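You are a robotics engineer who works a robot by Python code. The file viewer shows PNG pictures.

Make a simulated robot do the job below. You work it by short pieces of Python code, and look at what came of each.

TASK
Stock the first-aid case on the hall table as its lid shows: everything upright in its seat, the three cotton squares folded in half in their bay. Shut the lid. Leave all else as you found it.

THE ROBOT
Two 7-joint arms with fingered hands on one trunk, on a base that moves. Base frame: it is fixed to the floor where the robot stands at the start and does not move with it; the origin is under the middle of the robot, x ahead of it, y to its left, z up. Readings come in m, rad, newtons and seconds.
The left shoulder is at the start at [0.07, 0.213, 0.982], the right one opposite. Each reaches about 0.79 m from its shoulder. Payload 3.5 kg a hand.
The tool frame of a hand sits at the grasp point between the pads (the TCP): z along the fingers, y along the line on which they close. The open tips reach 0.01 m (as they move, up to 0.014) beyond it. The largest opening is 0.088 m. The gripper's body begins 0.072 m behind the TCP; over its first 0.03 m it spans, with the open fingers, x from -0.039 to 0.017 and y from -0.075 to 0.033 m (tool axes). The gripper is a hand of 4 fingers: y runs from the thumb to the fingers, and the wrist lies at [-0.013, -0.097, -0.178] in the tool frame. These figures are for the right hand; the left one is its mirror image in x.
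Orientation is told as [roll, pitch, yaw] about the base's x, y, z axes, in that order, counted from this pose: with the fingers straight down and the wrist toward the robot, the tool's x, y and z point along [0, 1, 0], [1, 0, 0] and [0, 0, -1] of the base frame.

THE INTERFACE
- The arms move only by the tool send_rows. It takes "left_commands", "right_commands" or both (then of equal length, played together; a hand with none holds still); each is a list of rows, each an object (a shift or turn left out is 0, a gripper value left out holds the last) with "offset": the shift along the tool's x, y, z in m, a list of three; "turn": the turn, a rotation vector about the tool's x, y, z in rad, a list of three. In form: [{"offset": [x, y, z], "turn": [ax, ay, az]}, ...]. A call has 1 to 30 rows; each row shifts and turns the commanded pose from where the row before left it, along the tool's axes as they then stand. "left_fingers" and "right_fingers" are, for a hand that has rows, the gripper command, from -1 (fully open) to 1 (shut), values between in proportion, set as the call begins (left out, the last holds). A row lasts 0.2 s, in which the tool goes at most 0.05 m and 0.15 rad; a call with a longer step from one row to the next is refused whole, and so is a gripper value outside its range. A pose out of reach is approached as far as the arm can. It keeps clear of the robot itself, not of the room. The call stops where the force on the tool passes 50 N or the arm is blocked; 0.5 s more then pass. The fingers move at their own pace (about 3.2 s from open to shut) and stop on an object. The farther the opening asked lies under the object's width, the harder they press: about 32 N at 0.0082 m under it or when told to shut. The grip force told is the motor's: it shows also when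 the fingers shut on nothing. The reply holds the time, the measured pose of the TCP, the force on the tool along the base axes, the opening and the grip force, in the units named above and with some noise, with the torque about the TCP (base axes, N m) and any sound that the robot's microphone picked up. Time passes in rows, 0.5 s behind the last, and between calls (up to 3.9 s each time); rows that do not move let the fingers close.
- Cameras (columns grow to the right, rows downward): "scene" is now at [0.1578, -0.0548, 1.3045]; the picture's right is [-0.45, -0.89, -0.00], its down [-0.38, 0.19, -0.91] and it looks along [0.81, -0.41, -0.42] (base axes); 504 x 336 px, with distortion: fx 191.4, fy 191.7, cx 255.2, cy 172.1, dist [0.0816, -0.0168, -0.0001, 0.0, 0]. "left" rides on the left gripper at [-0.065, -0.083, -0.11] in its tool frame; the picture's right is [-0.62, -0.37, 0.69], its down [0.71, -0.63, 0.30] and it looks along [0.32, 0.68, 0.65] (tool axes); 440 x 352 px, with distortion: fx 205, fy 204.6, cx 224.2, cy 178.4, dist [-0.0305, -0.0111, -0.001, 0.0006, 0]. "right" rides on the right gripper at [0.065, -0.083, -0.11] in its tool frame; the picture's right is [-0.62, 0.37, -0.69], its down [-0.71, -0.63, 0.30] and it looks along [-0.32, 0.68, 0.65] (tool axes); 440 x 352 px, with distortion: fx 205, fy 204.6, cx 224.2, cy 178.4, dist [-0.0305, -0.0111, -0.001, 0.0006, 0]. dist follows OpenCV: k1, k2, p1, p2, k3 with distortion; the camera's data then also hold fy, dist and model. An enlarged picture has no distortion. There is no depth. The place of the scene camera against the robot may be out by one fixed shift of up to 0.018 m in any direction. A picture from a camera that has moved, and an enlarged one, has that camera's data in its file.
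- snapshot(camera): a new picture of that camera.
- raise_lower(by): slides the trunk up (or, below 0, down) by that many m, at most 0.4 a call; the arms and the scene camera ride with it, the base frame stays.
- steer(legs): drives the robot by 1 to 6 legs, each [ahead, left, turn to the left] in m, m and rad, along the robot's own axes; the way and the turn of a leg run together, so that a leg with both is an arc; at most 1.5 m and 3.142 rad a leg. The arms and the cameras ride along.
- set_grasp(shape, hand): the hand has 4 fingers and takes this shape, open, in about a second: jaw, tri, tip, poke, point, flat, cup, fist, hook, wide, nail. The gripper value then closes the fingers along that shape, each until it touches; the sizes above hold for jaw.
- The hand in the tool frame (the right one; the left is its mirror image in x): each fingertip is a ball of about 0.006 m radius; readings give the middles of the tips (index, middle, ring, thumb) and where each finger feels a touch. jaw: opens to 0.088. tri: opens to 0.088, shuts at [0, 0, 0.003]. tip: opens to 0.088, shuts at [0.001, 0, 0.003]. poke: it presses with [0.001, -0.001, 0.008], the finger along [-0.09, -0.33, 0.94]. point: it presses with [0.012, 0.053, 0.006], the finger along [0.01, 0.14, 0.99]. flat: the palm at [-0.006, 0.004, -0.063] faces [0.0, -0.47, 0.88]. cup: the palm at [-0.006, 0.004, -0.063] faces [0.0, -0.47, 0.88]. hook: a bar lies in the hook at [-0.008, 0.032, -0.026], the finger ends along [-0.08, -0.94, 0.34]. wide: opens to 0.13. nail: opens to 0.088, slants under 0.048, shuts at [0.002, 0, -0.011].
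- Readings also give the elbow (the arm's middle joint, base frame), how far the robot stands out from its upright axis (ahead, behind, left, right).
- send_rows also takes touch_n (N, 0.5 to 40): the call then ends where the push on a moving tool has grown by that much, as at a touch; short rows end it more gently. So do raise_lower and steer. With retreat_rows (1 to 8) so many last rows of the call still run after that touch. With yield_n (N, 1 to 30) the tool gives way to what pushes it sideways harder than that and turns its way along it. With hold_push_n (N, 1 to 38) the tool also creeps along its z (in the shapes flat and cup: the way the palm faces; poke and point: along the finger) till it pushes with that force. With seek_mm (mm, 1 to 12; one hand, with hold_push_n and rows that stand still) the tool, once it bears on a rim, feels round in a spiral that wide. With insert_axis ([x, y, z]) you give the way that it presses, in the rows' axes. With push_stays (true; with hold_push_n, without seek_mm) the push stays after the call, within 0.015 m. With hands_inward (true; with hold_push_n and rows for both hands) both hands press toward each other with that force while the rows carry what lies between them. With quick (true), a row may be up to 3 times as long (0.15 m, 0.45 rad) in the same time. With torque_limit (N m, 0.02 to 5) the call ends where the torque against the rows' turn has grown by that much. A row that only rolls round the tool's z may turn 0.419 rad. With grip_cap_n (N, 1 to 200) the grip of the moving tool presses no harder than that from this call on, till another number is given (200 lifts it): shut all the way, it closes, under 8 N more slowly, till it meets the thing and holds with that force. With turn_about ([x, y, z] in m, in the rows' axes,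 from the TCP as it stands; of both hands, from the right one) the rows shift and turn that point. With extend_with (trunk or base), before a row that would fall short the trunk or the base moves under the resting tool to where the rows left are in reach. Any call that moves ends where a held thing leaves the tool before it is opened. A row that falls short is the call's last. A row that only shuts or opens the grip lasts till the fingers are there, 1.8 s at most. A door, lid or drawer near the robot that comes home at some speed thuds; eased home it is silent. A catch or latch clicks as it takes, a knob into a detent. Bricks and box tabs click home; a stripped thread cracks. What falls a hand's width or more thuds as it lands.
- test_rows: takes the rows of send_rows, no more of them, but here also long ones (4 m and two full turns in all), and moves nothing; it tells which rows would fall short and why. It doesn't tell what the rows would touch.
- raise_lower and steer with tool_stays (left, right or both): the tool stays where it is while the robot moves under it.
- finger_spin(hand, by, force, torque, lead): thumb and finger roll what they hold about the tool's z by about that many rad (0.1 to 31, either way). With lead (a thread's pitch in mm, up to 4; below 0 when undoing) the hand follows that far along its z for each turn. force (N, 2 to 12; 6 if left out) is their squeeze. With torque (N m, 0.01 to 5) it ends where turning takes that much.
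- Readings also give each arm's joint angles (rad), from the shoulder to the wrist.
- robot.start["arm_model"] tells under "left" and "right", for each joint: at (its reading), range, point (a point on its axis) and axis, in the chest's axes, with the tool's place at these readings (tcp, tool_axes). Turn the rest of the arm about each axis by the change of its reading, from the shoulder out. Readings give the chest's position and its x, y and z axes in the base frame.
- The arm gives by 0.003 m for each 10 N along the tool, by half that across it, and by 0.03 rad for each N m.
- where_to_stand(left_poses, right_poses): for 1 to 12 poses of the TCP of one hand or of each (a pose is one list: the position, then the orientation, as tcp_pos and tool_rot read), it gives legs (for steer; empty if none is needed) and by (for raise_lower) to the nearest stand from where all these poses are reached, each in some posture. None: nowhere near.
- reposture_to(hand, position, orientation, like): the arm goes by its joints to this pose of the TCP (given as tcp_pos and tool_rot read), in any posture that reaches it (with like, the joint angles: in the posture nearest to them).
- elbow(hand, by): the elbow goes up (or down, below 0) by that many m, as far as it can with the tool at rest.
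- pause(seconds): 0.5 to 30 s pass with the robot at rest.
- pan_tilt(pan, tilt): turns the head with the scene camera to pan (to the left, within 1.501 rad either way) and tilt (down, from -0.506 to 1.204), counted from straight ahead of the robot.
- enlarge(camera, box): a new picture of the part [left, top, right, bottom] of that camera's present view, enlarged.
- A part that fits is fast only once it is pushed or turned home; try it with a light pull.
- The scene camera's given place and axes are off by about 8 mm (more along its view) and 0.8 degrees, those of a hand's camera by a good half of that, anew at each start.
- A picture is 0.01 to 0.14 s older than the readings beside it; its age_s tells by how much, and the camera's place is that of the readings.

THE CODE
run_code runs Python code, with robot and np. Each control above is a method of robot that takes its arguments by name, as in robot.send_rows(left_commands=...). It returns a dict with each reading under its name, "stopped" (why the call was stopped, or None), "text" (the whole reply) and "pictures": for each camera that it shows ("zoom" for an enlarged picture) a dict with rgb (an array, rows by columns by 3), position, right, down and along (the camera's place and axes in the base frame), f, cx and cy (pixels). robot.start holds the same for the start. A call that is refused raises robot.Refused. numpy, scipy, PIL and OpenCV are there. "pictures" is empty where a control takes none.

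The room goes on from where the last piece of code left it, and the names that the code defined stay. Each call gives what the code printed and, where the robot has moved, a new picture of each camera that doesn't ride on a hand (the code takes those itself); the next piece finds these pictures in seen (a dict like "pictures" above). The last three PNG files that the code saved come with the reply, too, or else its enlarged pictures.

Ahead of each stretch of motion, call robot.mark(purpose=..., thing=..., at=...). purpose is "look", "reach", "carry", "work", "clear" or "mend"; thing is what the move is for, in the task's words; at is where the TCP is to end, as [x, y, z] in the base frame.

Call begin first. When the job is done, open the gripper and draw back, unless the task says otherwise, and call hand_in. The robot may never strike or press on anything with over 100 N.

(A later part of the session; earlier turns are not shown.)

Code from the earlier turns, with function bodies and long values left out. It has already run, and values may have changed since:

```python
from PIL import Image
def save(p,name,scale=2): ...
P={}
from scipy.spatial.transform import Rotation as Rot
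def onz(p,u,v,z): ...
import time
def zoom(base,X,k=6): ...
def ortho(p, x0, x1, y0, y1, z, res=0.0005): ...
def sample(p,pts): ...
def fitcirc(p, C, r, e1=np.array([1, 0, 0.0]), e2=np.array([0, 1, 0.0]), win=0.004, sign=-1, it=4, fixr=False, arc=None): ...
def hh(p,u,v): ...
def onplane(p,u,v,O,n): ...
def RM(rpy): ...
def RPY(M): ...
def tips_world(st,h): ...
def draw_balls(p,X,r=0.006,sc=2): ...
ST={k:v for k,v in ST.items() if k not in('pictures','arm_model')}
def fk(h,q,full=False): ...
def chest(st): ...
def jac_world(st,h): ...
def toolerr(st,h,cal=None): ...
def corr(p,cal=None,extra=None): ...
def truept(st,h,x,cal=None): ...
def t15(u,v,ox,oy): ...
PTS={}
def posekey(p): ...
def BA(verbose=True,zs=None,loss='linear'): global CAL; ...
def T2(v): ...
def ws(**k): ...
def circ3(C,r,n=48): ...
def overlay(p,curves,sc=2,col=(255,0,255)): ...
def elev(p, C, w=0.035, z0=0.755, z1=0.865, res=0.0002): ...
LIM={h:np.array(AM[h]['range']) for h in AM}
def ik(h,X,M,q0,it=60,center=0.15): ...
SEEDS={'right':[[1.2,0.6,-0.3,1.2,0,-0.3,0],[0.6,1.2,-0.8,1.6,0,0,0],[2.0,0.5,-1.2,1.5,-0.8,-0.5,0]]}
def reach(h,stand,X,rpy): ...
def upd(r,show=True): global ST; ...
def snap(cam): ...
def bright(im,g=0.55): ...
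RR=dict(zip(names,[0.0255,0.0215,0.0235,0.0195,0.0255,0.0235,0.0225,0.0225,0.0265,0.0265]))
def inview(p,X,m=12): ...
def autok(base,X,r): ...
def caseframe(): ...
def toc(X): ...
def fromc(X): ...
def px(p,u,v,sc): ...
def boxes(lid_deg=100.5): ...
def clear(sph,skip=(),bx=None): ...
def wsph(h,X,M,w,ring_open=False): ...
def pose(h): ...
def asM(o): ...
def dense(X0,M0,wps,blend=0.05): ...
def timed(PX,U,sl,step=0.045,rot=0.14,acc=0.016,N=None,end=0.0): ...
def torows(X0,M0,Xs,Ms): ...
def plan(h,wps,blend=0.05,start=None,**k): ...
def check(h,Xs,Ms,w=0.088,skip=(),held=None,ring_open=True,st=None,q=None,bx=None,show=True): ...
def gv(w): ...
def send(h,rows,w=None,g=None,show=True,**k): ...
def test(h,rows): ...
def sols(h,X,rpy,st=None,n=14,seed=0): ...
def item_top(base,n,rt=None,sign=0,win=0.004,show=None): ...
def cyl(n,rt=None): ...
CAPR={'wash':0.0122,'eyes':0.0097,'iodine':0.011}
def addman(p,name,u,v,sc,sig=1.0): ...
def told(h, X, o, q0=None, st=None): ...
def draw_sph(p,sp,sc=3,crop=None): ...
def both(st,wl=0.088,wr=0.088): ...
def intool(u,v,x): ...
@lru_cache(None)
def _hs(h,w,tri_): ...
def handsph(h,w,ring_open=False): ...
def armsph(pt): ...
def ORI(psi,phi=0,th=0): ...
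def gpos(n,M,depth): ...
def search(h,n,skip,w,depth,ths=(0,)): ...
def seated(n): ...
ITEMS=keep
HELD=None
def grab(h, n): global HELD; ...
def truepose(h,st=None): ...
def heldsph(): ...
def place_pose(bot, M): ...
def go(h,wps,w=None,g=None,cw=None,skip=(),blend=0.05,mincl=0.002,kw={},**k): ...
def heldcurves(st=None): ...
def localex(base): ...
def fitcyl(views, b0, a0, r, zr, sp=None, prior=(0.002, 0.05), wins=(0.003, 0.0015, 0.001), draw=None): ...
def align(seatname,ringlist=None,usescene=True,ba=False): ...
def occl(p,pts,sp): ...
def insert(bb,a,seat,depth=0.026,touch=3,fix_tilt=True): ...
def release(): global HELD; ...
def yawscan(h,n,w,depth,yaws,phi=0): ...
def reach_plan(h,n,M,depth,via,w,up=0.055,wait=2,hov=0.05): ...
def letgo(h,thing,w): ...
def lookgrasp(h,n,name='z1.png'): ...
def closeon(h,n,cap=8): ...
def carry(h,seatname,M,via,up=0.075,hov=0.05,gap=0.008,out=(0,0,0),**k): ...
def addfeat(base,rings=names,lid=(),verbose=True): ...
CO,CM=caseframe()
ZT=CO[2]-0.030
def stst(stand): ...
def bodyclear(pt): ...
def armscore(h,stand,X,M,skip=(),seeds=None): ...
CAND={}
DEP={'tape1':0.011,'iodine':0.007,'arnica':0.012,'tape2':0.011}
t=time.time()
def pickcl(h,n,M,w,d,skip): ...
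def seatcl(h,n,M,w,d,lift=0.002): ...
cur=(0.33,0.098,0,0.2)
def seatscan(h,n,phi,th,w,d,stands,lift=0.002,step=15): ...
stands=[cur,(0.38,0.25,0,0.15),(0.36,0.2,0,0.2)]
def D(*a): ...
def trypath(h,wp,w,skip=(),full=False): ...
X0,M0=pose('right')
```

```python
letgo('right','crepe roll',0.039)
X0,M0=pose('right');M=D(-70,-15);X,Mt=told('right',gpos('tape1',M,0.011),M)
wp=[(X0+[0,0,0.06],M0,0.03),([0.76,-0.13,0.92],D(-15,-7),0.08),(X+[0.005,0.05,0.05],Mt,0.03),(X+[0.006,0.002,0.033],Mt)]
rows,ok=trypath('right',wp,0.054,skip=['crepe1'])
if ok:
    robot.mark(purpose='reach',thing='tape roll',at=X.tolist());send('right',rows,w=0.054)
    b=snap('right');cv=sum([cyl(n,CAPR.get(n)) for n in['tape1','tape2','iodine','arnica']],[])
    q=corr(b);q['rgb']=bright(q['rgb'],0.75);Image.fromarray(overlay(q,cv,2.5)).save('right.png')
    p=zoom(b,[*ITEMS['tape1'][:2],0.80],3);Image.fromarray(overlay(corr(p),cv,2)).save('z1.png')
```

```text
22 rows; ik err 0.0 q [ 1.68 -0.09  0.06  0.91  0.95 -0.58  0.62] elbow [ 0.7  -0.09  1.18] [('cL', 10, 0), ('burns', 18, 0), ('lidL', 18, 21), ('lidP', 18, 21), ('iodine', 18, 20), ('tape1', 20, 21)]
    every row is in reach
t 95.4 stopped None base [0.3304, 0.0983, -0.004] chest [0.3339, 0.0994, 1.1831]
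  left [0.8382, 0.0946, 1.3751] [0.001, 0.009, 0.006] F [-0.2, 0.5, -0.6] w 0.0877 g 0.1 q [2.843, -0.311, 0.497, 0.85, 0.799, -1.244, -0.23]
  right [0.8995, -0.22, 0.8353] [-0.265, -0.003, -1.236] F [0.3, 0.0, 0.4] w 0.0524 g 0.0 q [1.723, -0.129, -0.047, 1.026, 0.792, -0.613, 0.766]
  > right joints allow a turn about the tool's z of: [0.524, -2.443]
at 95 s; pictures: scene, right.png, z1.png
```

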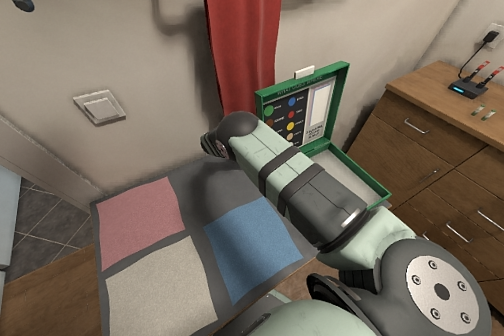

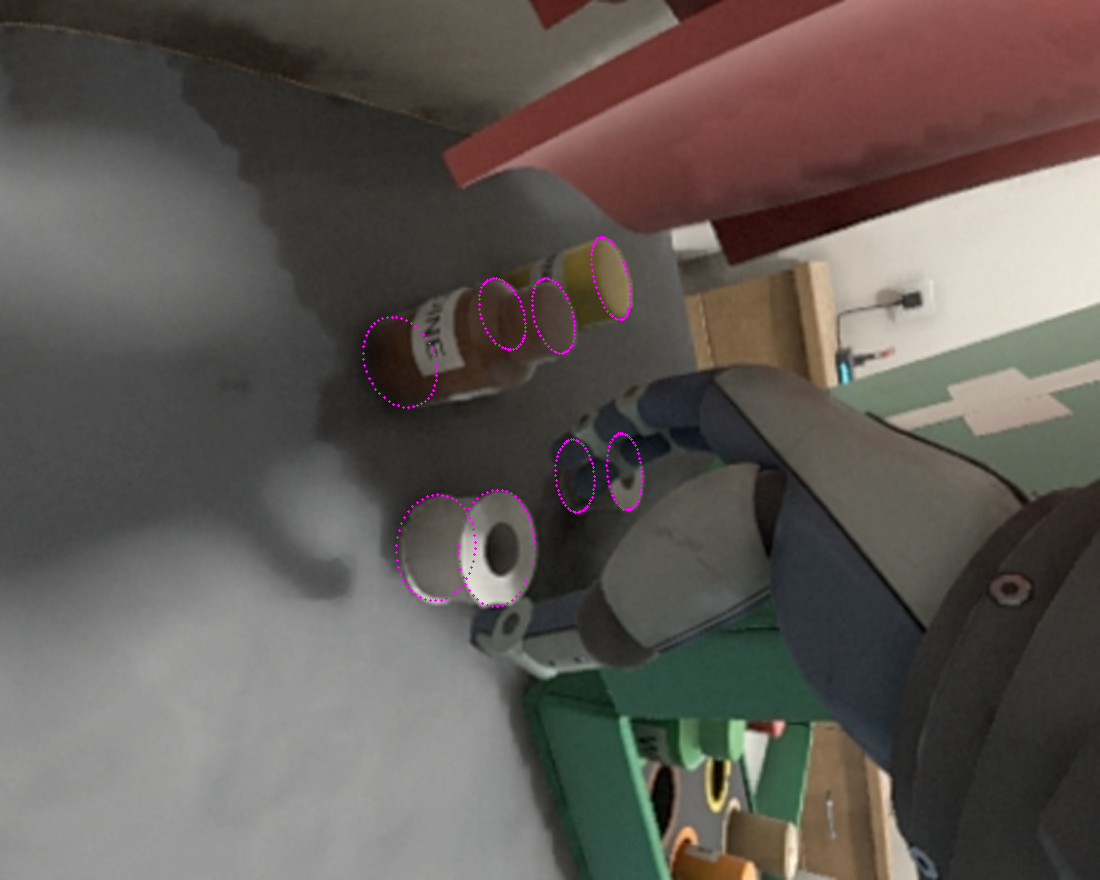

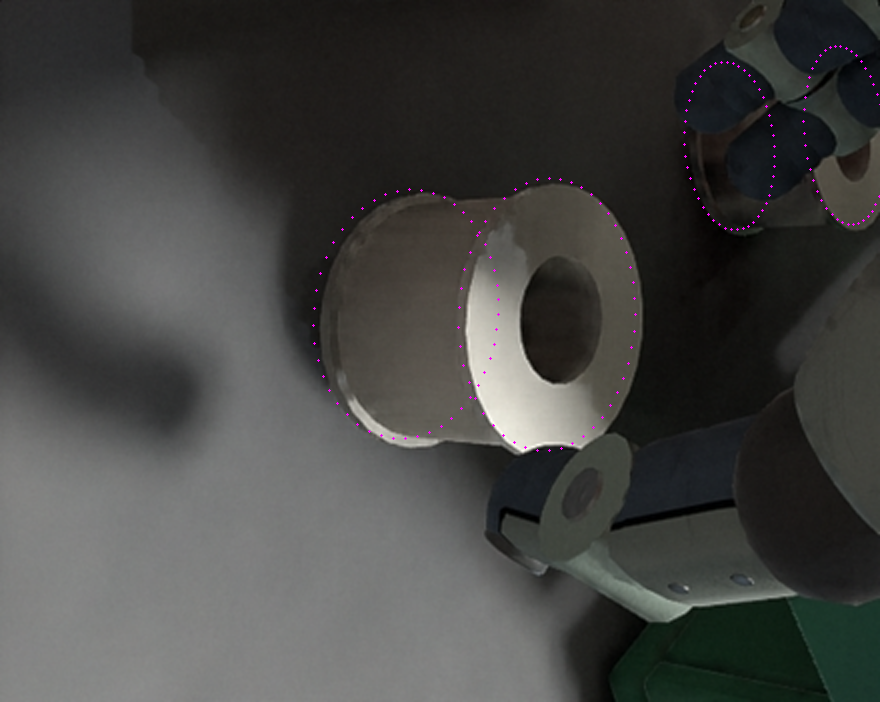

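```python
addman(p,'top_tape1',561,320,2,0.8)
P['h2']=b;P['h2a']=zoom(b,[0.97,-0.25,0.835],2.6)
for u,v in[(463,186),(444,153),(520,167),(560,176),(600,210),(640,233),(712,220),(731,264)]: print('hem',onz(*px(b,u,v,2.5),0.879))
q=corr(P['h2a']);q['rgb']=bright(q['rgb'],0.7);Image.fromarray(overlay(q,cv,2)).save('z2.png')
f=fitcirc(corr(p),[*ITEMS['tape1'][:2],ZT+0.03],0.0093,win=0.003,sign=1);print(f)
f2=fitcirc(corr(p),f[0],0.0197,win=0.002,sign=-1);print(f2)
ITEMS['tape1'][:2]=f[0][:2].tolist()
M=D(-70,-15);X,Mt=told('right',gpos('tape1',M,0.011),M)
rows,Xs,Ms=plan('right',[(X,Mt)],acc=0.008);check('right',Xs+toolerr(ST,'right')[0],Ms,w=0.052,ring_open=True)
send('right',rows)
b,p=lookgrasp('right','tape1')
```

```text
hem [ 0.983  -0.1595  0.879 ]
hem [ 0.9872 -0.1574  0.879 ]
hem [ 0.9874 -0.1763  0.879 ]
hem [ 0.9872 -0.1898  0.879 ]
hem [ 0.9816 -0.204   0.879 ]
hem [ 0.977  -0.2244  0.879 ]
hem [ 0.9826 -0.2999  0.879 ]
hem [ 0.9661 -0.3164  0.879 ]
(array([ 0.893 , -0.2171,  0.8084]), np.float64(0.009344171231628578), 5.504853116662135e-05, 72)
(array([ 0.8932, -0.2172,  0.8084]), np.float64(0.020033662280485236), 6.76251253532989e-05, 65)
4 rows; ik err 0.0 q [ 1.61 -0.12 -0.01  0.93  0.84 -0.57  0.75] elbow [ 0.7  -0.08  1.17] [('tape1', 4, 3), ('table', 12, 3), ('lidP', 16, 3), ('lidL', 16, 3), ('iodine', 16, 3), ('lidB', 23, 3)]
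t 97.1 stopped None base [0.3304, 0.0982, -0.004] chest [0.3339, 0.0993, 1.1831]
  left [0.8382, 0.0944, 1.375] [0.003, 0.009, 0.006] F [-0.2, 0.4, -0.5] w 0.0877 g 0.1 q [2.843, -0.311, 0.497, 0.85, 0.799, -1.244, -0.23]
  right [0.8928, -0.2234, 0.8026] [-0.262, -0.011, -1.236] F [0.3, -0.3, 0.1] w 0.0524 g 0.1 q [1.641, -0.122, -0.051, 0.986, 0.785, -0.571, 0.799]
  > right joints allow a turn about the tool's z of: [0.524, -2.443]
at 97 s; pictures: scene, z2.png, z1.png
```

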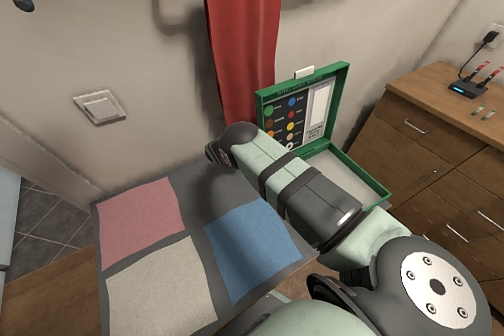

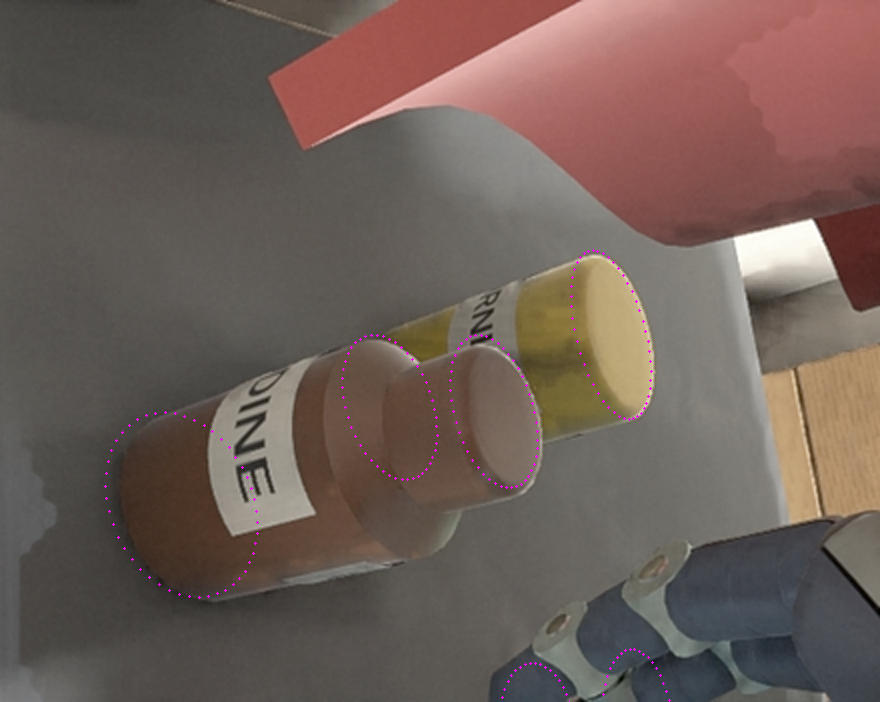

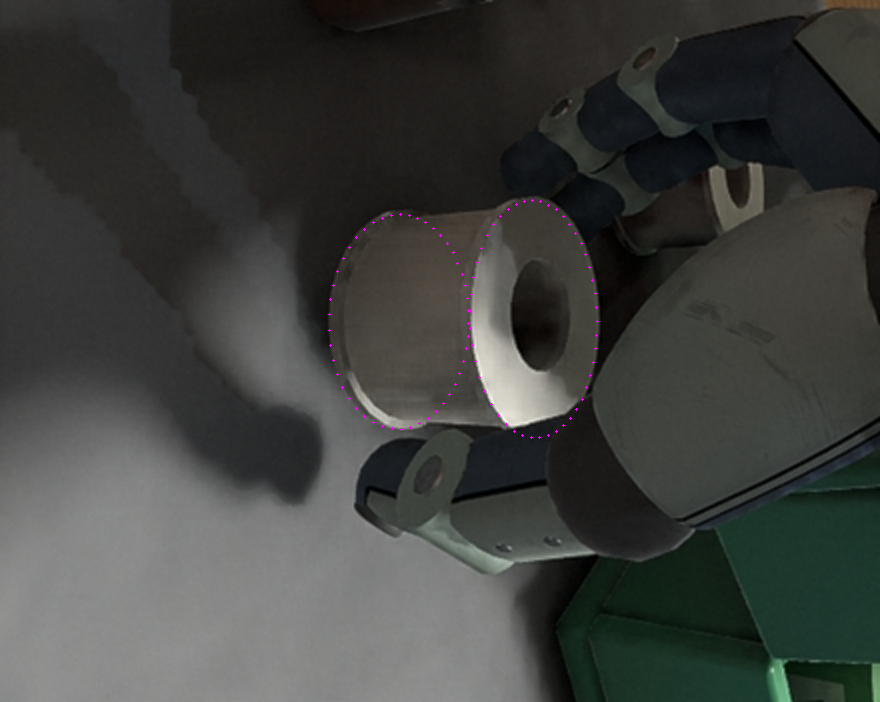

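```python
_boxes=boxes
def boxes(lid_deg=100.5):
    b_=_boxes(lid_deg);I=np.eye(3)
    for n,lo,hi in(('towel',[0.977,-0.28,0.877],[1.06,-0.155,1.42]),('towel2',[0.963,-0.38,0.877],[1.06,-0.28,1.42])):
        lo,hi=np.array(lo),np.array(hi);b_[n]=((lo+hi)/2,I,(hi-lo)/2)
    return b_
BX=boxes()
ITEMS['tape1'][2]=0.02;ITEMS['tape2'][2]=0.02
tc=closeon('right','tape1')
X0,M0=pose('right')
for psi in(-120,-60):
    X,Mt=place_pose(PTS['ring_tapeL']+[0,0,0.031],D(psi,-15))
    wp=[(X0+[0.005,0.004,0.03],M0,0.015),(X0+[-0.005,0.085,0.06],M0,0.04),([0.74,-0.14,0.885],D((psi-70)/2,-15),0.06),(X+[0,0.0,0.035],Mt,0.025),(X,Mt)]
    rows,ok=trypath('right',wp,0.034)
    if ok: break
```

```text
t 98.8 stopped None base [0.3304, 0.0983, -0.004] chest [0.3339, 0.0992, 1.1831]
  left [0.8383, 0.0943, 1.375] [0.003, 0.009, 0.006] F [-0.3, 0.4, -0.4] w 0.0877 g 0.1 q [2.841, -0.311, 0.497, 0.85, 0.799, -1.244, -0.23]
  right [0.893, -0.2233, 0.8026] [-0.262, -0.011, -1.236] F [0.6, -0.2, 0.1] w 0.0344 g 5.9 q [1.641, -0.122, -0.051, 0.986, 0.784, -0.572, 0.799]
  > left_mean force: [-0.14, 0.34, -0.52]
  > right_mean force: [0.37, -0.15, 0.31]
  > right_touch: [[0.0067, 0.0177, 0.003], [-0.0062, 0.0183, 0.0027], -, [-0.0003, -0.0201, 0.002]]
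  > right joints allow a turn about the tool's z of: [0.524, -2.443]
[[0.0071, 0.024, 0.0036], [-0.0078, 0.0227, 0.0024], [-0.0207, -0.0069, -0.0515], [-0.0004, -0.0252, 0.0021]]
{'h': 'right', 'n': 'tape1', 'r': 0.02, 'hh': 0.03, 'bot': array([ 0.0054, -0.0001,  0.0217]), 'ax': array([-0.26  ,  0.0039, -0.9656])}
axis at tips [ 0.0002 -0.      0.0025] touch [[0.0067, 0.0177, 0.003], [-0.0062, 0.0183, 0.0027], None, [-0.0003, -0.0201, 0.002]]
14 rows; ik err 0.0 q [ 2.15  0.42  0.11  2.32  0.89 -0.22  1.77] elbow [ 0.64 -0.23  1.31] [('held-table', 11, 0), ('lidP', 16, 0), ('lidL', 16, 0), ('held-cF', 17, 13), ('iodine', 18, 0), ('held-cL', 20, 13)]
    every row is in reach
at 99 s; pictures: scene
```

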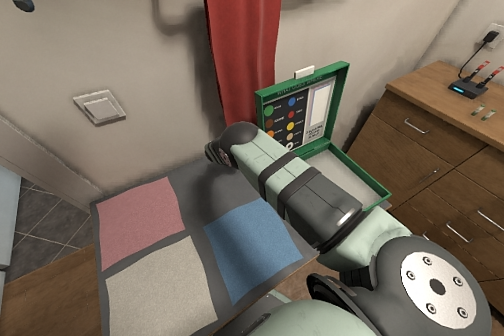

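```python
robot.mark(purpose='carry',thing='tape roll',at=(X-[0,0,0.031]).tolist());send('right',rows)
b=snap('right');bs=snap('scene');seat=PTS['ring_tapeL']
addfeat(b,rings=['tapeL','tapeR','arnica','iodine']);addfeat(bs,rings=['tapeL','tapeR','arnica','iodine'])
ex=localex(b);print(np.round(ex*1000,1))
p=zoom(b,seat+[0,0,0.03],2.2);ps=zoom(bs,seat+[0,0,0.03],6)
cv=heldcurves()+[circ3(PTS['ring_'+n],RR[n]) for n in['tapeL','tapeR']]+[circ3(seat+[0,0,0.024],0.005,20)]
Image.fromarray(overlay(corr(p),cv,2.3)).save('z1.png');Image.fromarray(overlay(corr(ps),cv,2)).save('z2.png')
```

```text
t 102.9 stopped None base [0.3304, 0.0982, -0.004] chest [0.3329, 0.0984, 1.1828]
  left [0.838, 0.0939, 1.375] [0.003, 0.009, 0.006] F [-0.2, 0.3, -0.3] w 0.0877 g 0.1 q [2.84, -0.311, 0.496, 0.848, 0.798, -1.244, -0.23]
  right [0.5511, -0.2682, 0.8606] [-0.262, -0.003, -2.105] F [0.4, -0.4, 0.0] w 0.0329 g 5.2 q [2.155, 0.478, 0.126, 2.318, 0.942, -0.211, 1.738]
  > right_touch: [[0.0075, 0.0176, 0.0026], [-0.0043, 0.0171, 0.0031], -, [-0.0001, -0.0207, 0.0032]]
  > right joints allow a turn about the tool's z of: [2.094, -0.524]
right [('ring_tapeL', [-0.8, -0.4, 0.0]), ('ring_tapeR', [-1.0, -1.0, 0.0]), ('ring_arnica', [-0.2, -1.2, 0.0])]
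scene [('ring_tapeL', [0.2, 0.5, 0.0])]
[-0.1  0.2 -0.9  0.9  0.   0.7]
at 103 s; pictures: scene, z1.png, z2.png
```

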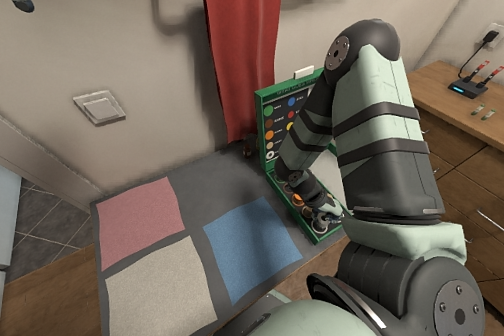

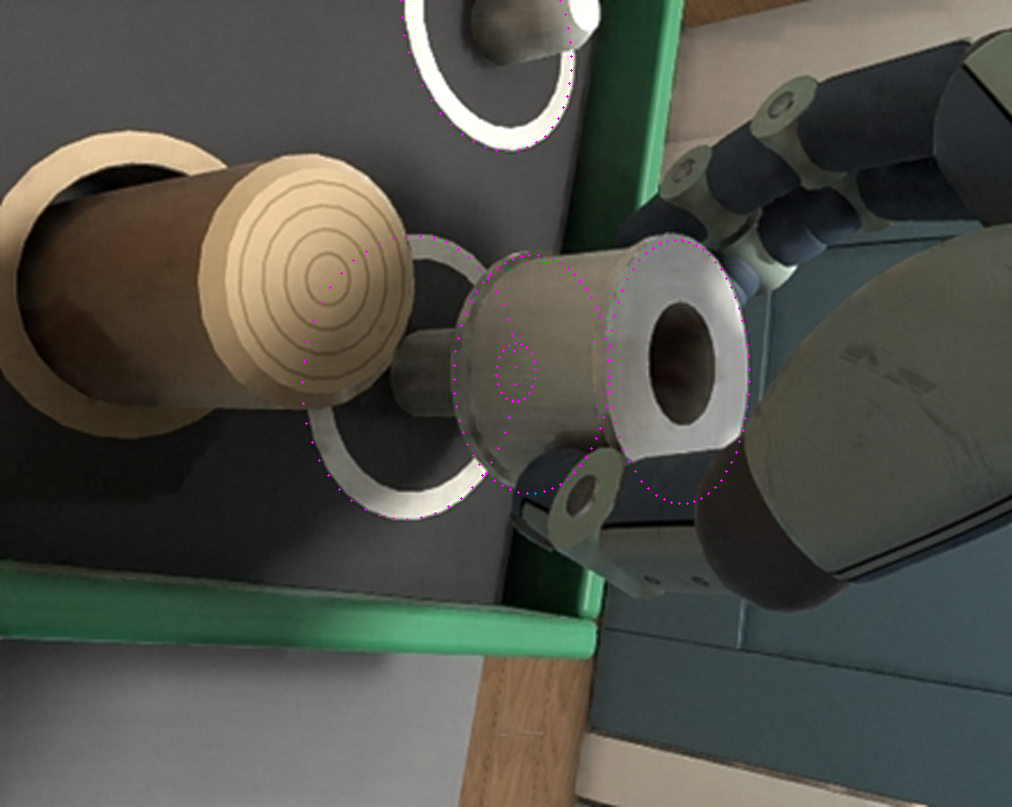

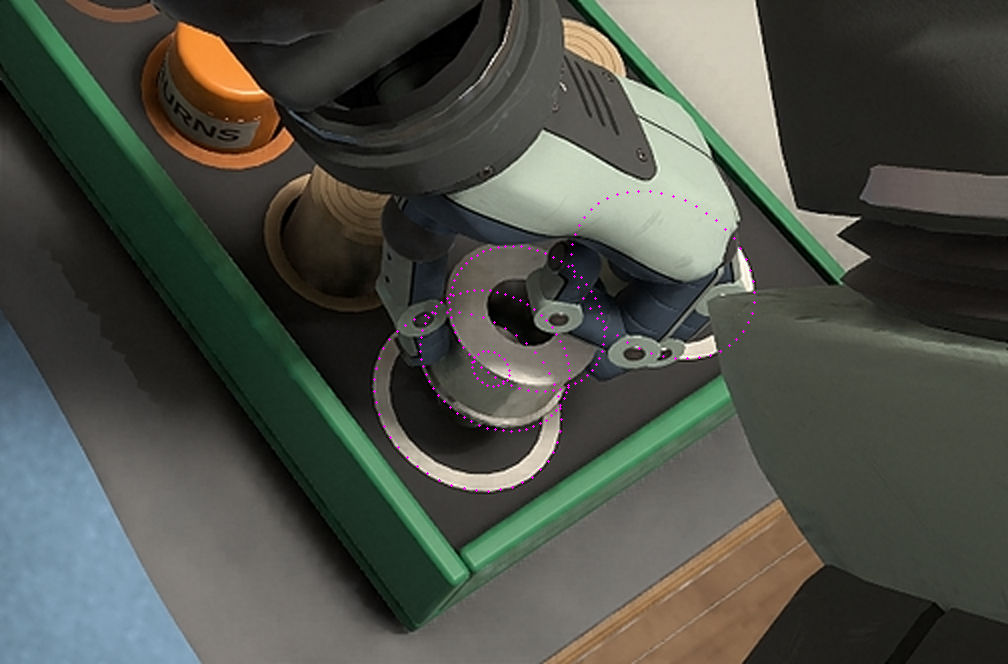

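```python
def insert2(h,d,down,touch=3,step=0.0045):
    X0,M0=pose(h);n=int(np.ceil(down/step));Xs=[X0+np.r_[d[:2],0]*min(1,(i+1)/1.0)+[0,0,-down*(i+1)/n] for i in range(n)]
    send(h,torows(X0,M0,Xs,[M0]*n),touch_n=touch);X1,_=pose(h);print('went',np.round((X1-X0)*1000,1))
Xt,Mt_=truepose('right');bot=Xt+Mt_@HELD['bot']+ex[:3];print(np.round((bot-seat)*1000,1),Mt_@HELD['ax'])
insert2('right',(seat-bot),bot[2]-seat[2]+0.003)
b=snap('right');bs=snap('scene');p=zoom(b,seat+[0,0,0.015],2.2);ps=zoom(bs,seat+[0,0,0.02],6);save(p,'z1.png');save(ps,'z2.png')
```

```text
[ 0.6  0.4 28.8] [-0.0029 -0.0047  1.    ]
t 105.2 stopped stopped in row 8 (right hand): the force on the tool changed by as much as was asked; the commanded pose now lies on the row's line, as far along as the tool got base [0.3304, 0.0982, -0.004] chest [0.3331, 0.0985, 1.1828]
  left [0.8382, 0.0939, 1.3749] [0.003, 0.009, 0.006] F [-0.2, 0.4, -0.1] w 0.0877 g 0.1 q [2.84, -0.311, 0.496, 0.846, 0.798, -1.244, -0.23]
  right [0.5501, -0.269, 0.8307] [-0.264, -0.005, -2.105] F [0.1, 0.0, 0.8] w 0.0338 g 6.7 q [2.035, 0.469, 0.136, 2.251, 0.913, -0.161, 1.751]
  > right_touch: [[0.0066, 0.0184, 0.0025], [-0.005, 0.0165, 0.0034], -, [-0.0005, -0.0196, 0.0022]]
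  > right joints allow a turn about the tool's z of: [2.094, -0.698]
  > stopped in row 8 (right hand): the force on the tool changed by as much as was asked; the commanded pose now lies on the row's line, as far along as the tool got
went [ -1.   -0.8 -29.9]
at 105 s; pictures: scene, z1.png, z2.png
```

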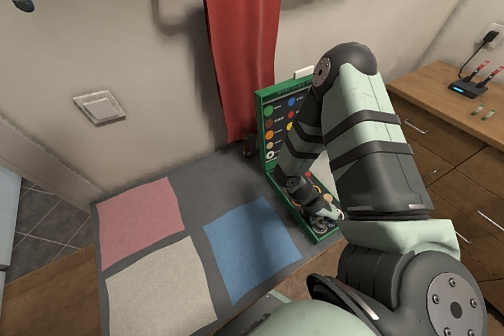

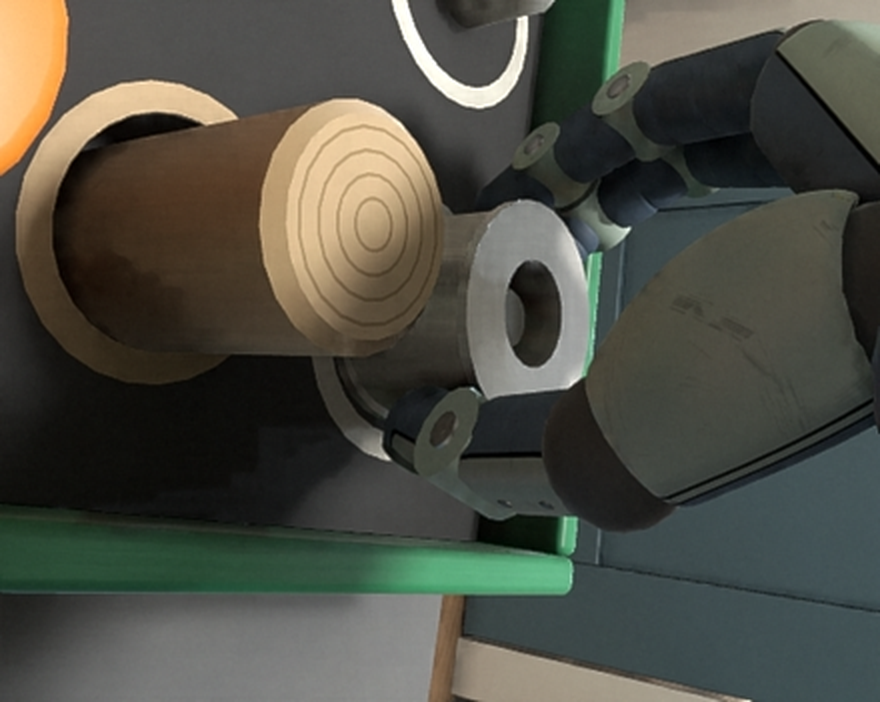

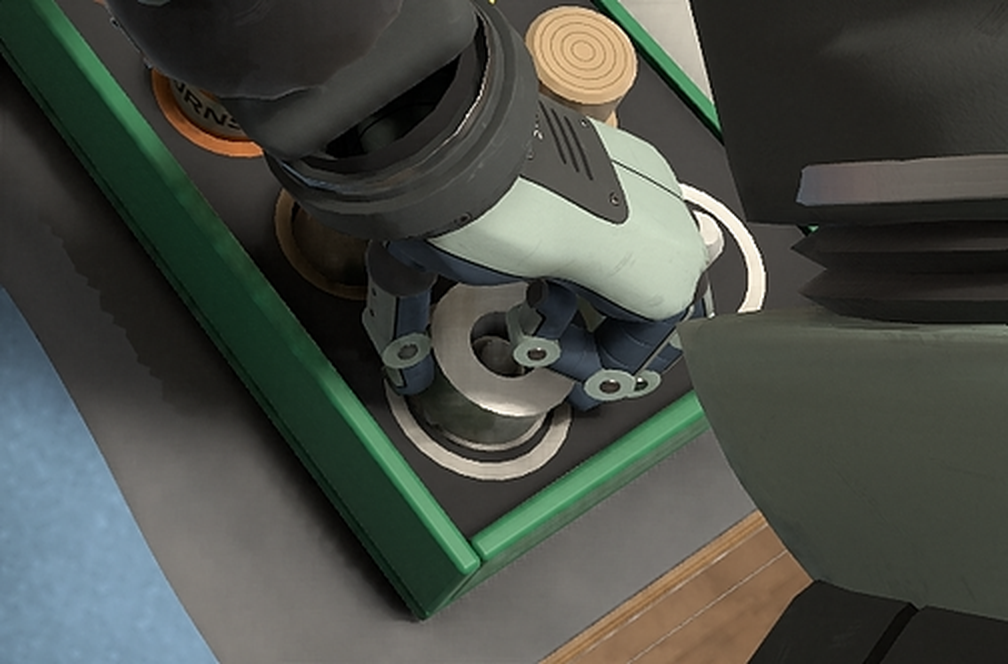

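```python
addman(P['h2a'],'top_iod',503,417,2,2.0)
BA(False);CO,CM=caseframe();ZT=CO[2]-0.030;ZH=CO[2]-0.0215;BX=boxes();print(CO,PTS['top_iod'],PTS['top_tape1'])
release()
ITEMS['iodine'][:2]=PTS['top_iod'][:2].tolist();ITEMS['iodine'][4]=ZT
for d,w in[(0.007,0.038),(0.030,0.048)]:
    o=[]
    for psi in range(-130,-55,5):
        for phi in range(15,66,5):
            M=D(psi,phi);c_,k=pickcl('right','iodine',M,w,d,[])
            if c_>0.006: o.append((round(c_*1000),psi,phi,k,round(float(armscore('right',cur,gpos('iodine',M,d),M)[0]),2)))
    print(d)
    for ph in range(15,66,5): print('  ',sorted([a for a in o if a[2]==ph],reverse=True)[:3])
seatscan('right','iodine',40,0,0.04,0.030,[cur],0.002)
```

```text
[ 0.6617 -0.3059  0.8088] [ 0.9629 -0.2282  0.8465] [ 0.8939 -0.2155  0.8094]
0.007
   []
   []
   [(6, -80, 25, 'towel', 0.39)]
   [(9, -85, 30, 'towel', 0.46), (7, -80, 30, 'lidP', 0.36)]
   [(13, -90, 35, 'towel', 0.51), (11, -85, 35, 'lidP', 0.45), (7, -95, 35, 'towel', 0.46)]
   [(14, -95, 40, 'lidP', 0.49), (12, -100, 40, 'towel', 0.44), (10, -90, 40, 'lidP', 0.54)]
   [(16, -105, 45, 'lidP', 0.37), (14, -100, 45, 'lidP', 0.42), (12, -95, 45, 'lidP', 0.47)]
   [(18, -110, 50, 'lidP', 0.29), (16, -115, 50, 'towel', 0.26), (14, -105, 50, 'lidP', 0.32)]
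   [(21, -115, 55, 'towel', 0.21), (19, -120, 55, 'towel', 0.14), (17, -110, 55, 'lidP', 0.23)]
   [(21, -115, 60, 'lidP', 0.19), (21, -120, 60, 'towel', 0.14), (19, -125, 60, 'towel', 0.03)]
   [(23, -120, 65, 'towel', 0.09), (22, -115, 65, 'lidP', 0.2), (21, -125, 65, 'towel', 0.02)]
0.03
   []
   [(8, -70, 20, 'towel', 0.25)]
   [(7, -75, 25, 'lidP', 0.3), (6, -80, 25, 'towel', 0.39)]
   [(9, -85, 30, 'towel', 0.46), (8, -80, 30, 'lidP', 0.36)]
   [(13, -90, 35, 'towel', 0.51), (12, -85, 35, 'arnica', 0.45), (7, -95, 35, 'towel', 0.47)]
   [(16, -95, 40, 'arnica', 0.5), (14, -90, 40, 'lidP', 0.55), (12, -100, 40, 'towel', 0.44)]
   [(17, -100, 45, 'arnica', 0.42), (16, -105, 45, 'towel', 0.37), (15, -95, 45, 'lidP', 0.47)]
   [(20, -110, 50, 'arnica', 0.29), (18, -105, 50, 'lidP', 0.33), (16, -100, 50, 'lidP', 0.37)]
   [(22, -115, 55, 'arnica', 0.22), (21, -120, 55, 'towel', 0.14), (20, -110, 55, 'arnica', 0.25)]
   [(26, -125, 60, 'towel', -0.02), (24, -120, 60, 'arnica', 0.02), (23, -130, 60, 'towel', -0.09)]
   [(28, -130, 65, 'table', -0.11), (27, -125, 65, 'arnica', -0.01), (25, -120, 65, 'arnica', -0.01)]
    seat psi -60 2 burns [0.3]
at 105 s; pictures: none, as the robot has not moved
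```

```python
for n in['wash','eyes']: ITEMS[n+'cap']=[*ITEMS[n][:2],CAPR[n],0.068,ZH];ITEMS[n][3]=0.052
for phi in(35,40):
  for lift in(0.0,0.007):
    print(phi,lift);seatscan('right','iodine',phi,0,0.039,0.027,[cur],lift,step=10)
q=corr(P['h2a']);q['rgb']=bright(q['rgb'],0.7)
x,y=ITEMS['iodine'][:2]
Image.fromarray(overlay(q,[circ3([x,y,ZT+z],r) for z,r in[(0,0.0167),(0.046,0.0167),(0.053,0.011),(0.068,0.011)]],2)).save('z2.png')
```

```text
35 0.0
    seat psi -60 4 burns [0.27]
    seat psi -50 2 burns [0.31]
    seat psi 0 2 burns [0.6]
    seat psi 170 2 wash [0.13]
35 0.007
    seat psi -180 3 burns [0.25]
    seat psi -130 2 burns [0.31]
    seat psi -120 2 burns [0.31]
    seat psi -110 2 burns [0.3]
    seat psi -100 2 burns [0.29]
    seat psi -90 2 burns [0.25]
    seat psi -80 2 burns [0.24]
    seat psi -70 4 burns [0.21]
    seat psi -60 7 burns [0.26]
    seat psi -50 7 burns [0.29]
    seat psi -40 5 burns [0.36]
    seat psi -30 2 burns [0.44]
    seat psi -20 2 burns [0.53]
    seat psi -10 2 burns [0.6]
    seat psi 0 3 burns [0.6]
    seat psi 10 2 wash [0.6]
    seat psi 170 3 burns [0.13]
40 0.0
    seat psi -60 2 burns [0.29]
    seat psi 0 3 burns [0.6]
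    seat psi 170 1 wash [0.19]
40 0.007
    seat psi -180 3 burns [0.21]
    seat psi -60 5 burns [0.27]
    seat psi -50 5 burns [0.32]
    seat psi -40 3 burns [0.39]
    seat psi -10 2 burns [0.59]
    seat psi 0 3 burns [0.59]
    seat psi 10 1 wash [0.59]
    seat psi 160 3 lidL [0.02]
    seat psi 170 4 burns [0.19]
at 105 s; pictures: z2.png
```

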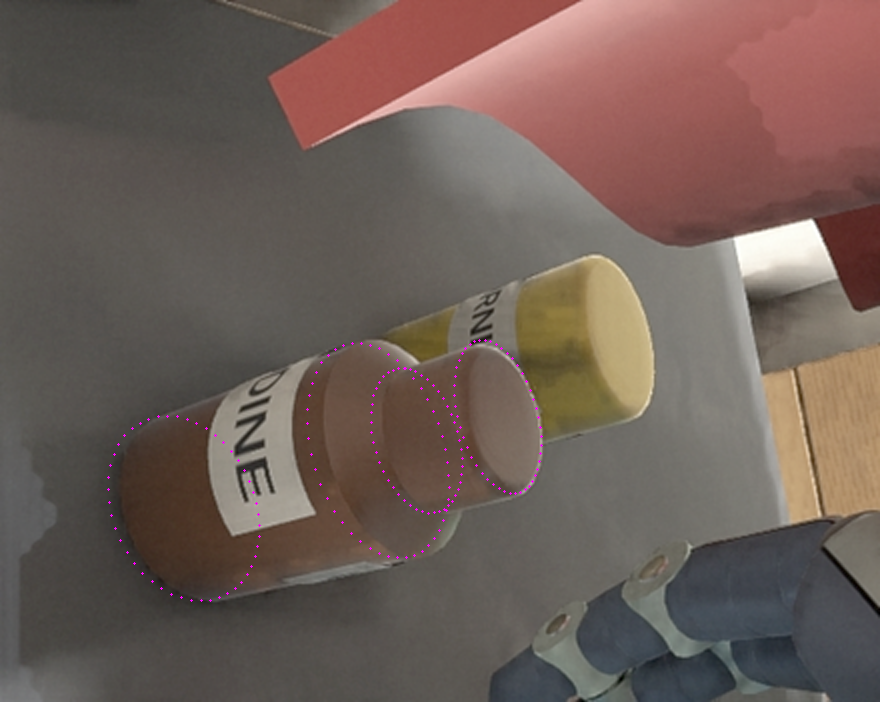

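```python
def pathcl(h,poses,w,skip=(),held=None,n=7,tri_=True,target=None):
    worst=(9,'',0)
    for j,((Xa,oa),(Xb,ob)) in enumerate(zip(poses[:-1],poses[1:])):
        for t in np.linspace(0,1,n):
            M=D(*(np.array(oa)*(1-t)+np.array(ob)*t));X=np.array(Xa)*(1-t)+np.array(Xb)*t;sp=wsph(h,X,M,w,tri_)
            if held is not None: sp=np.vstack([sp,np.c_[X+held[:,:3]@M.T,held[:,3]+0.0]]);
            cl=clear(sp,list(skip)+['cF','cR','foam','floor','lidR','lidH','wash','eyes','burns','tabs','crepe1','crepe2','washcap','eyescap'])
            cl['table']+=0.006 if held is None else 0.02
            for k in cl:
                if target and k.startswith(target): cl[k]+=0.008
            k=min(cl,key=cl.get)
            if cl[k]<worst[0]: worst=(cl[k],k,j+t)
    return worst
def optapproach(h,n,o,d,w,x0,far=(0,0.13,0.05),iters=260,held=None,skip=(),seed=0):
    Xg=gpos(n,D(*o),d) if isinstance(n,str) else n;rng=np.random.default_rng(seed)
    def mk(x): return [(Xg+[x[5],far[1],far[2]],(o[0],o[1])),(Xg+x[:3],(o[0]+x[3]*500,o[1]+x[4]*500)),(Xg,o[:2])]
    def sc(x): return pathcl(h,mk(x),w,skip,held,target=n if isinstance(n,str) else None)[0]-0.02*np.linalg.norm(x)
    x=np.array(x0,float);s=sc(x)
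    for i in range(iters):
        y=x+rng.normal(0,0.006*(1-0.8*i/iters),6);sy=sc(y)
        if sy>s: x,s=y,sy
    print(np.round(x,4),pathcl(h,mk(x),w,skip,held,target=n if isinstance(n,str) else None));return mk(x)
ITEMS['iodinecap']=[*ITEMS['iodine'][:2],0.011,0.068,ZT];ITEMS['iodine'][3]=0.052
t=time.time()
AP={}
for o in[(-90,35),(-93,38)]:
    AP[o]=optapproach('right','iodine',o,0.011,0.048,[-0.01,0.005,0.04,0,0,-0.02])
print(time.time()-t)
```

```text
[-0.007   0.0105  0.041   0.0011 -0.0122 -0.0268] (np.float64(0.012911018313398717), 'towel', np.float64(1.0))
[-0.0026  0.0085  0.0395 -0.0078 -0.005  -0.0228] (np.float64(0.012857508924425411), 'iodinecap', np.float64(0.8333333333333333))
2.2252066135406494
at 105 s; pictures: none, as the robot has not moved
```

```python
letgo('right','tape roll',0.045)
X0,M0=pose('right');M=D(-90,35);Xg,Mg=told('right',gpos('iodine',M,0.011),M);dM=Mg@M.T
wp=[(X0+[0,0,0.05],M0,0.025),([0.72,-0.15,0.89],D(-105,10),0.08),(Xg+[-0.035,0.13,0.055],dM@D(-90,33),0.04),(Xg+[-0.007,0.0105,0.045],dM@D(-90,30))]
rows,ok=trypath('right',wp,0.048,skip=['tape1'])
if ok:
    robot.mark(purpose='reach',thing='iodine bottle',at=Xg.tolist());send('right',rows,w=0.05)
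    b=snap('right');cv=sum([cyl(n) for n in['tape2','iodine','iodinecap','arnica']],[])
    q=corr(b);q['rgb']=bright(q['rgb'],0.75);Image.fromarray(overlay(q,cv,2.5)).save('right.png')
    p=zoom(b,[*ITEMS['iodine'][:2],0.815],3);q=corr(p);q['rgb']=bright(q['rgb'],0.75);Image.fromarray(overlay(q,cv,2)).save('z1.png')
```

```text
16 rows; ik err 0.0 q [1.84 0.08 0.28 1.31 0.9  0.08 1.46] elbow [ 0.69 -0.13  1.24] [('lidP', 10, 14), ('lidL', 10, 14), ('cF', 10, 0), ('cL', 11, 0), ('towel', 11, 15), ('iodinecap', 15, 14)]
    every row is in reach
t 111.0 stopped None base [0.3304, 0.0982, -0.004] chest [0.3339, 0.0993, 1.1827]
  left [0.8382, 0.0942, 1.375] [0.003, 0.009, 0.006] F [-0.2, 0.1, -0.5] w 0.0877 g 0.0 q [2.841, -0.312, 0.497, 0.848, 0.799, -1.244, -0.23]
  right [0.953, -0.2244, 0.8709] [0.529, -0.003, -1.588] F [0.1, -0.6, 0.0] w 0.049 g 0.0 q [1.885, -0.003, 0.129, 1.368, 0.785, 0.021, 1.574]
  > right joints allow a turn about the tool's z of: [2.967, -4.014]
at 111 s; pictures: scene, right.png, z1.png
```

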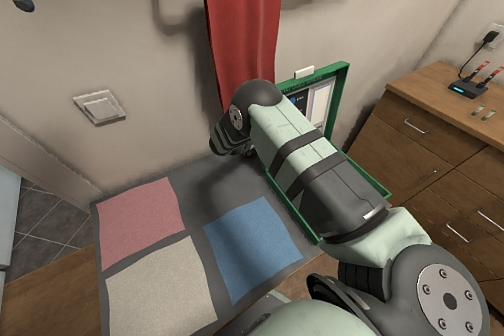

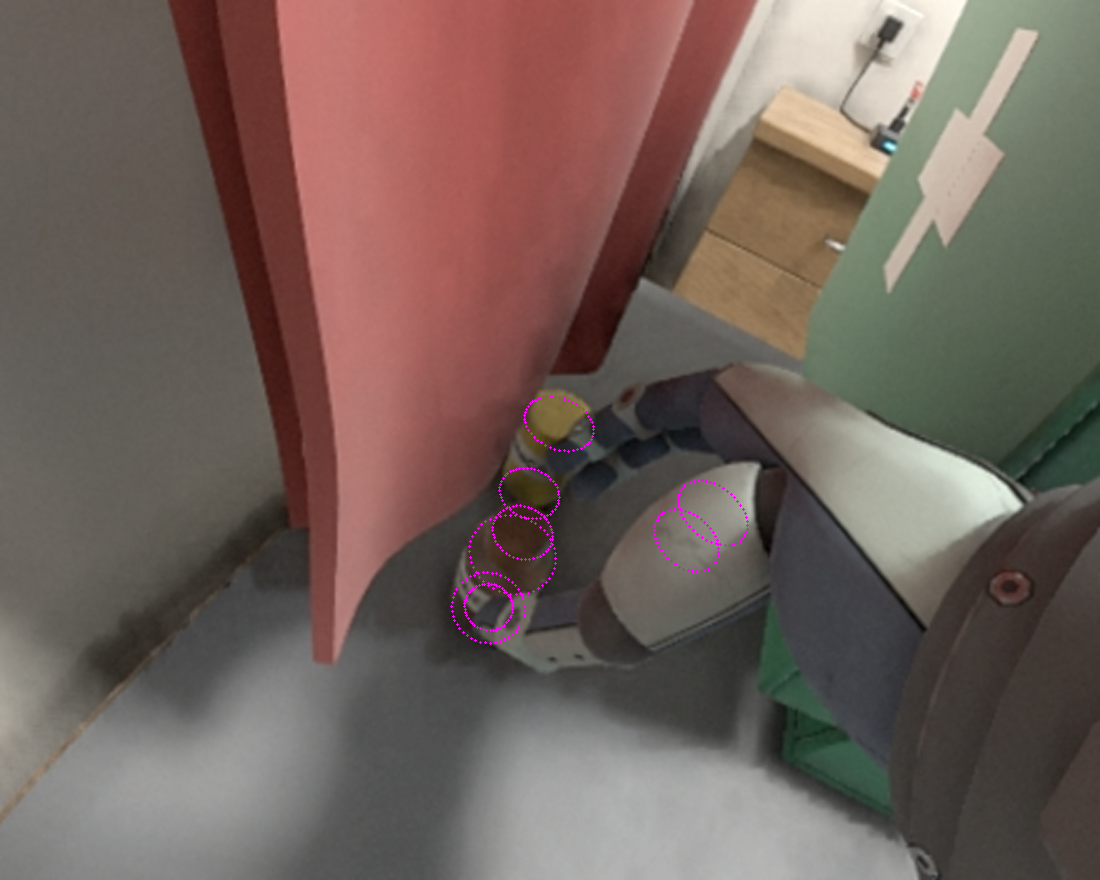

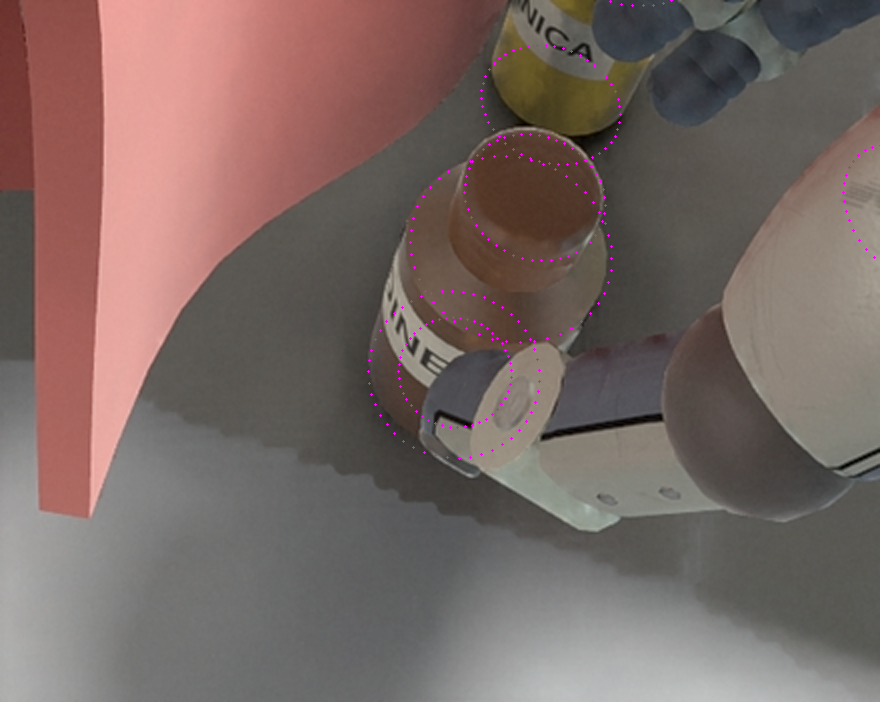

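```python
P['h3']=b;P['h3a']=zoom(b,[0.975,-0.305,0.84],4)
q=corr(P['h3a']);q['rgb']=bright(q['rgb'],0.75);Image.fromarray(overlay(q,[],2)).save('z2.png')
addman(p,'top_iod',532,190,2,1.5)
M=D(-90,35);Xg,Mg=told('right',gpos('iodine',M,0.011),M)
X0,M0=pose('right')
rows,Xs,Ms=plan('right',[(Xg+[-0.004,0.001,0.03],dM@D(-90,31),0.01),(Xg,Mg)],acc=0.008);check('right',Xs+toolerr(ST,'right')[0],Ms,w=0.049,ring_open=True)
send('right',rows)
b,p=lookgrasp('right','iodine')
```

```text
5 rows; ik err 0.0 q [1.7  0.06 0.22 1.21 0.84 0.18 1.56] elbow [ 0.7  -0.12  1.19] [('iodine', 6, 4), ('towel', 10, 1), ('lidP', 11, 0), ('lidL', 11, 0), ('iodinecap', 12, 4), ('arnica', 13, 4)]
t 112.5 stopped None base [0.3304, 0.0983, -0.004] chest [0.3339, 0.0993, 1.1827]
  left [0.8381, 0.0942, 1.3751] [0.003, 0.009, 0.006] F [-0.4, 0.2, -0.6] w 0.0877 g 0.1 q [2.843, -0.311, 0.497, 0.85, 0.799, -1.244, -0.23]
  right [0.9608, -0.2367, 0.8239] [0.613, -0.012, -1.581] F [-0.2, -0.2, 0.1] w 0.049 g 0.1 q [1.719, 0.007, 0.105, 1.251, 0.761, 0.143, 1.632]
  > right joints allow a turn about the tool's z of: [3.142, -4.014]
at 112 s; pictures: scene, z2.png, z1.png
```

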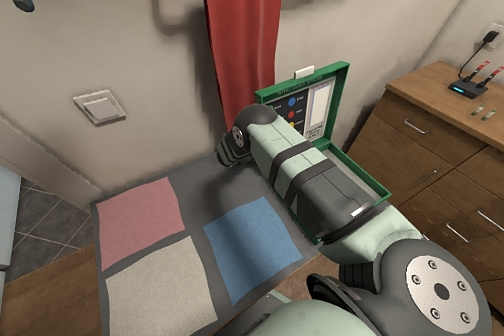

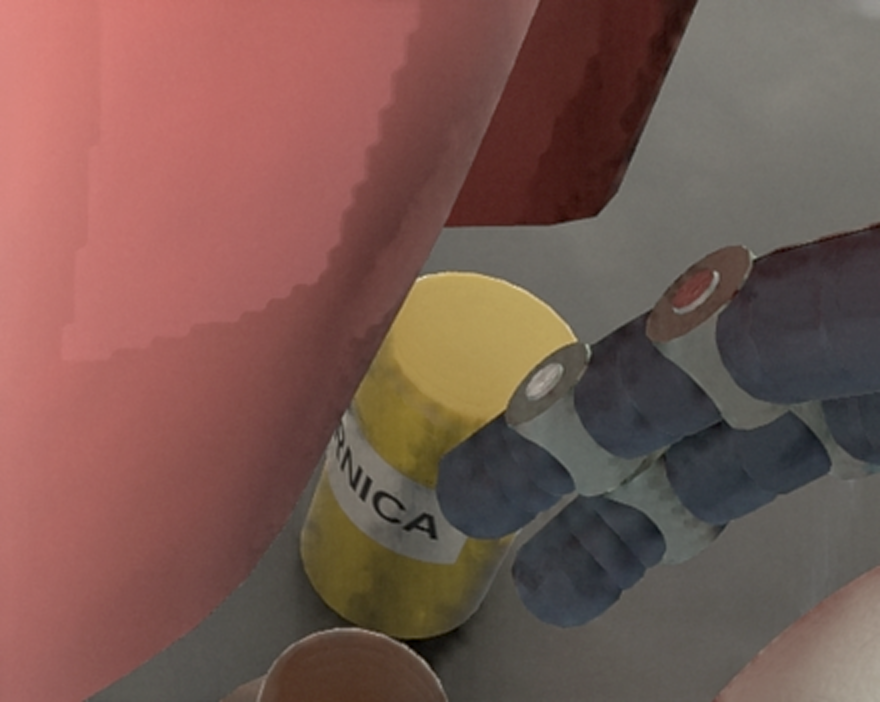

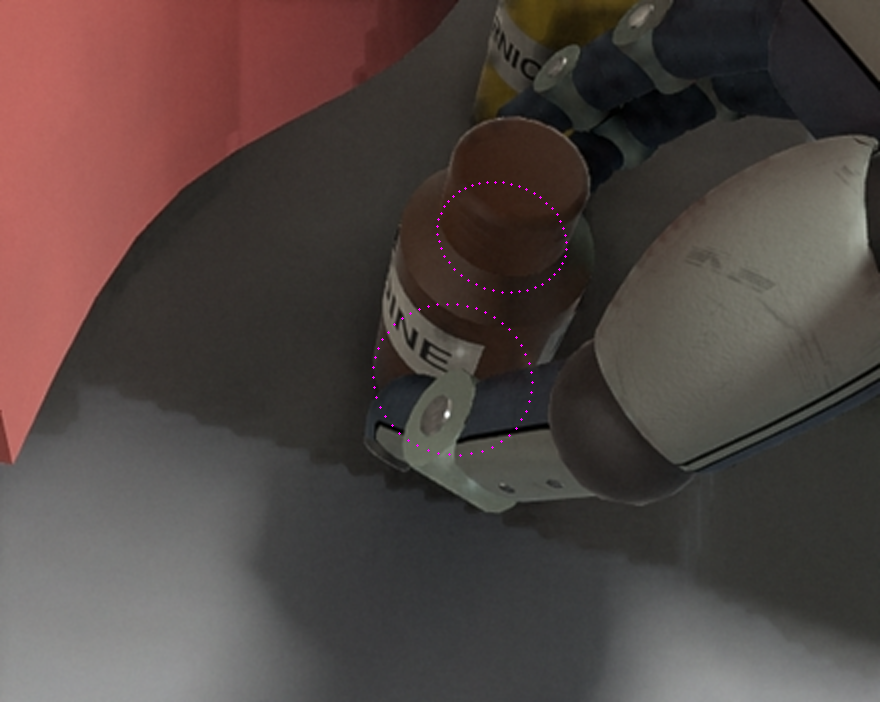

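```python
ITEMS.pop('iodinecap');ITEMS['iodine'][3]=0.068
tc=closeon('right','iodine')
X0,M0=pose('right')
X,Mt=place_pose(PTS['ring_iodine']+[0,0,0.008],D(-57,35))
wp=[(X0+[0,0.003,0.018],M0,0.012),(X0+[-0.012,0.13,0.045],M0,0.04),([0.79,-0.12,0.905],D(-72,35),0.06),(X+[0,0.0,0.058],Mt,0.035),(X,Mt)]
rows,ok=trypath('right',wp,0.03)
```

```text
t 114.2 stopped None base [0.3304, 0.0983, -0.004] chest [0.3339, 0.0993, 1.1827]
  left [0.8382, 0.0942, 1.375] [0.003, 0.009, 0.006] F [-0.4, 0.3, -0.4] w 0.0877 g 0.1 q [2.841, -0.312, 0.497, 0.848, 0.799, -1.244, -0.23]
  right [0.9605, -0.2365, 0.8234] [0.613, -0.012, -1.581] F [0.2, -0.2, 0.1] w 0.0267 g 7.9 q [1.719, 0.007, 0.106, 1.251, 0.763, 0.143, 1.632]
  > left_mean force: [-0.27, 0.29, -0.47]
  > right_mean force: [0.15, -0.18, 0.15]
  > right_touch: [[0.0056, 0.0149, 0.0028], [-0.0057, 0.0138, 0.0044], -, [0.0005, -0.0184, 0.0029]]
  > right joints allow a turn about the tool's z of: [3.142, -4.014]
[[0.0071, 0.0192, 0.0038], [-0.0073, 0.0178, 0.0025], [-0.0213, -0.0053, -0.0502], [0.001, -0.0215, 0.002]]
{'h': 'right', 'n': 'iodine', 'r': 0.0167, 'hh': 0.068, 'bot': array([-0.0228, -0.001 ,  0.036 ]), 'ax': array([ 0.5732,  0.0048, -0.8194])}
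axis at tips [ 0.0004 -0.0008  0.0028] touch [[0.0056, 0.0149, 0.0028], [-0.0057, 0.0138, 0.0044], None, [0.0005, -0.0184, 0.0029]]
14 rows; ik err 0.0 q [ 2.32  1.19 -0.36  2.33 -0.58  0.96 -0.5 ] elbow [ 0.49 -0.39  1.23] [('held-towel', 4, 2), ('held-foam', 7, 13), ('held-table', 11, 0), ('towel', 15, 0), ('lidP', 16, 0), ('lidL', 16, 0)]
    every row is in reach
at 114 s; pictures: scene
```

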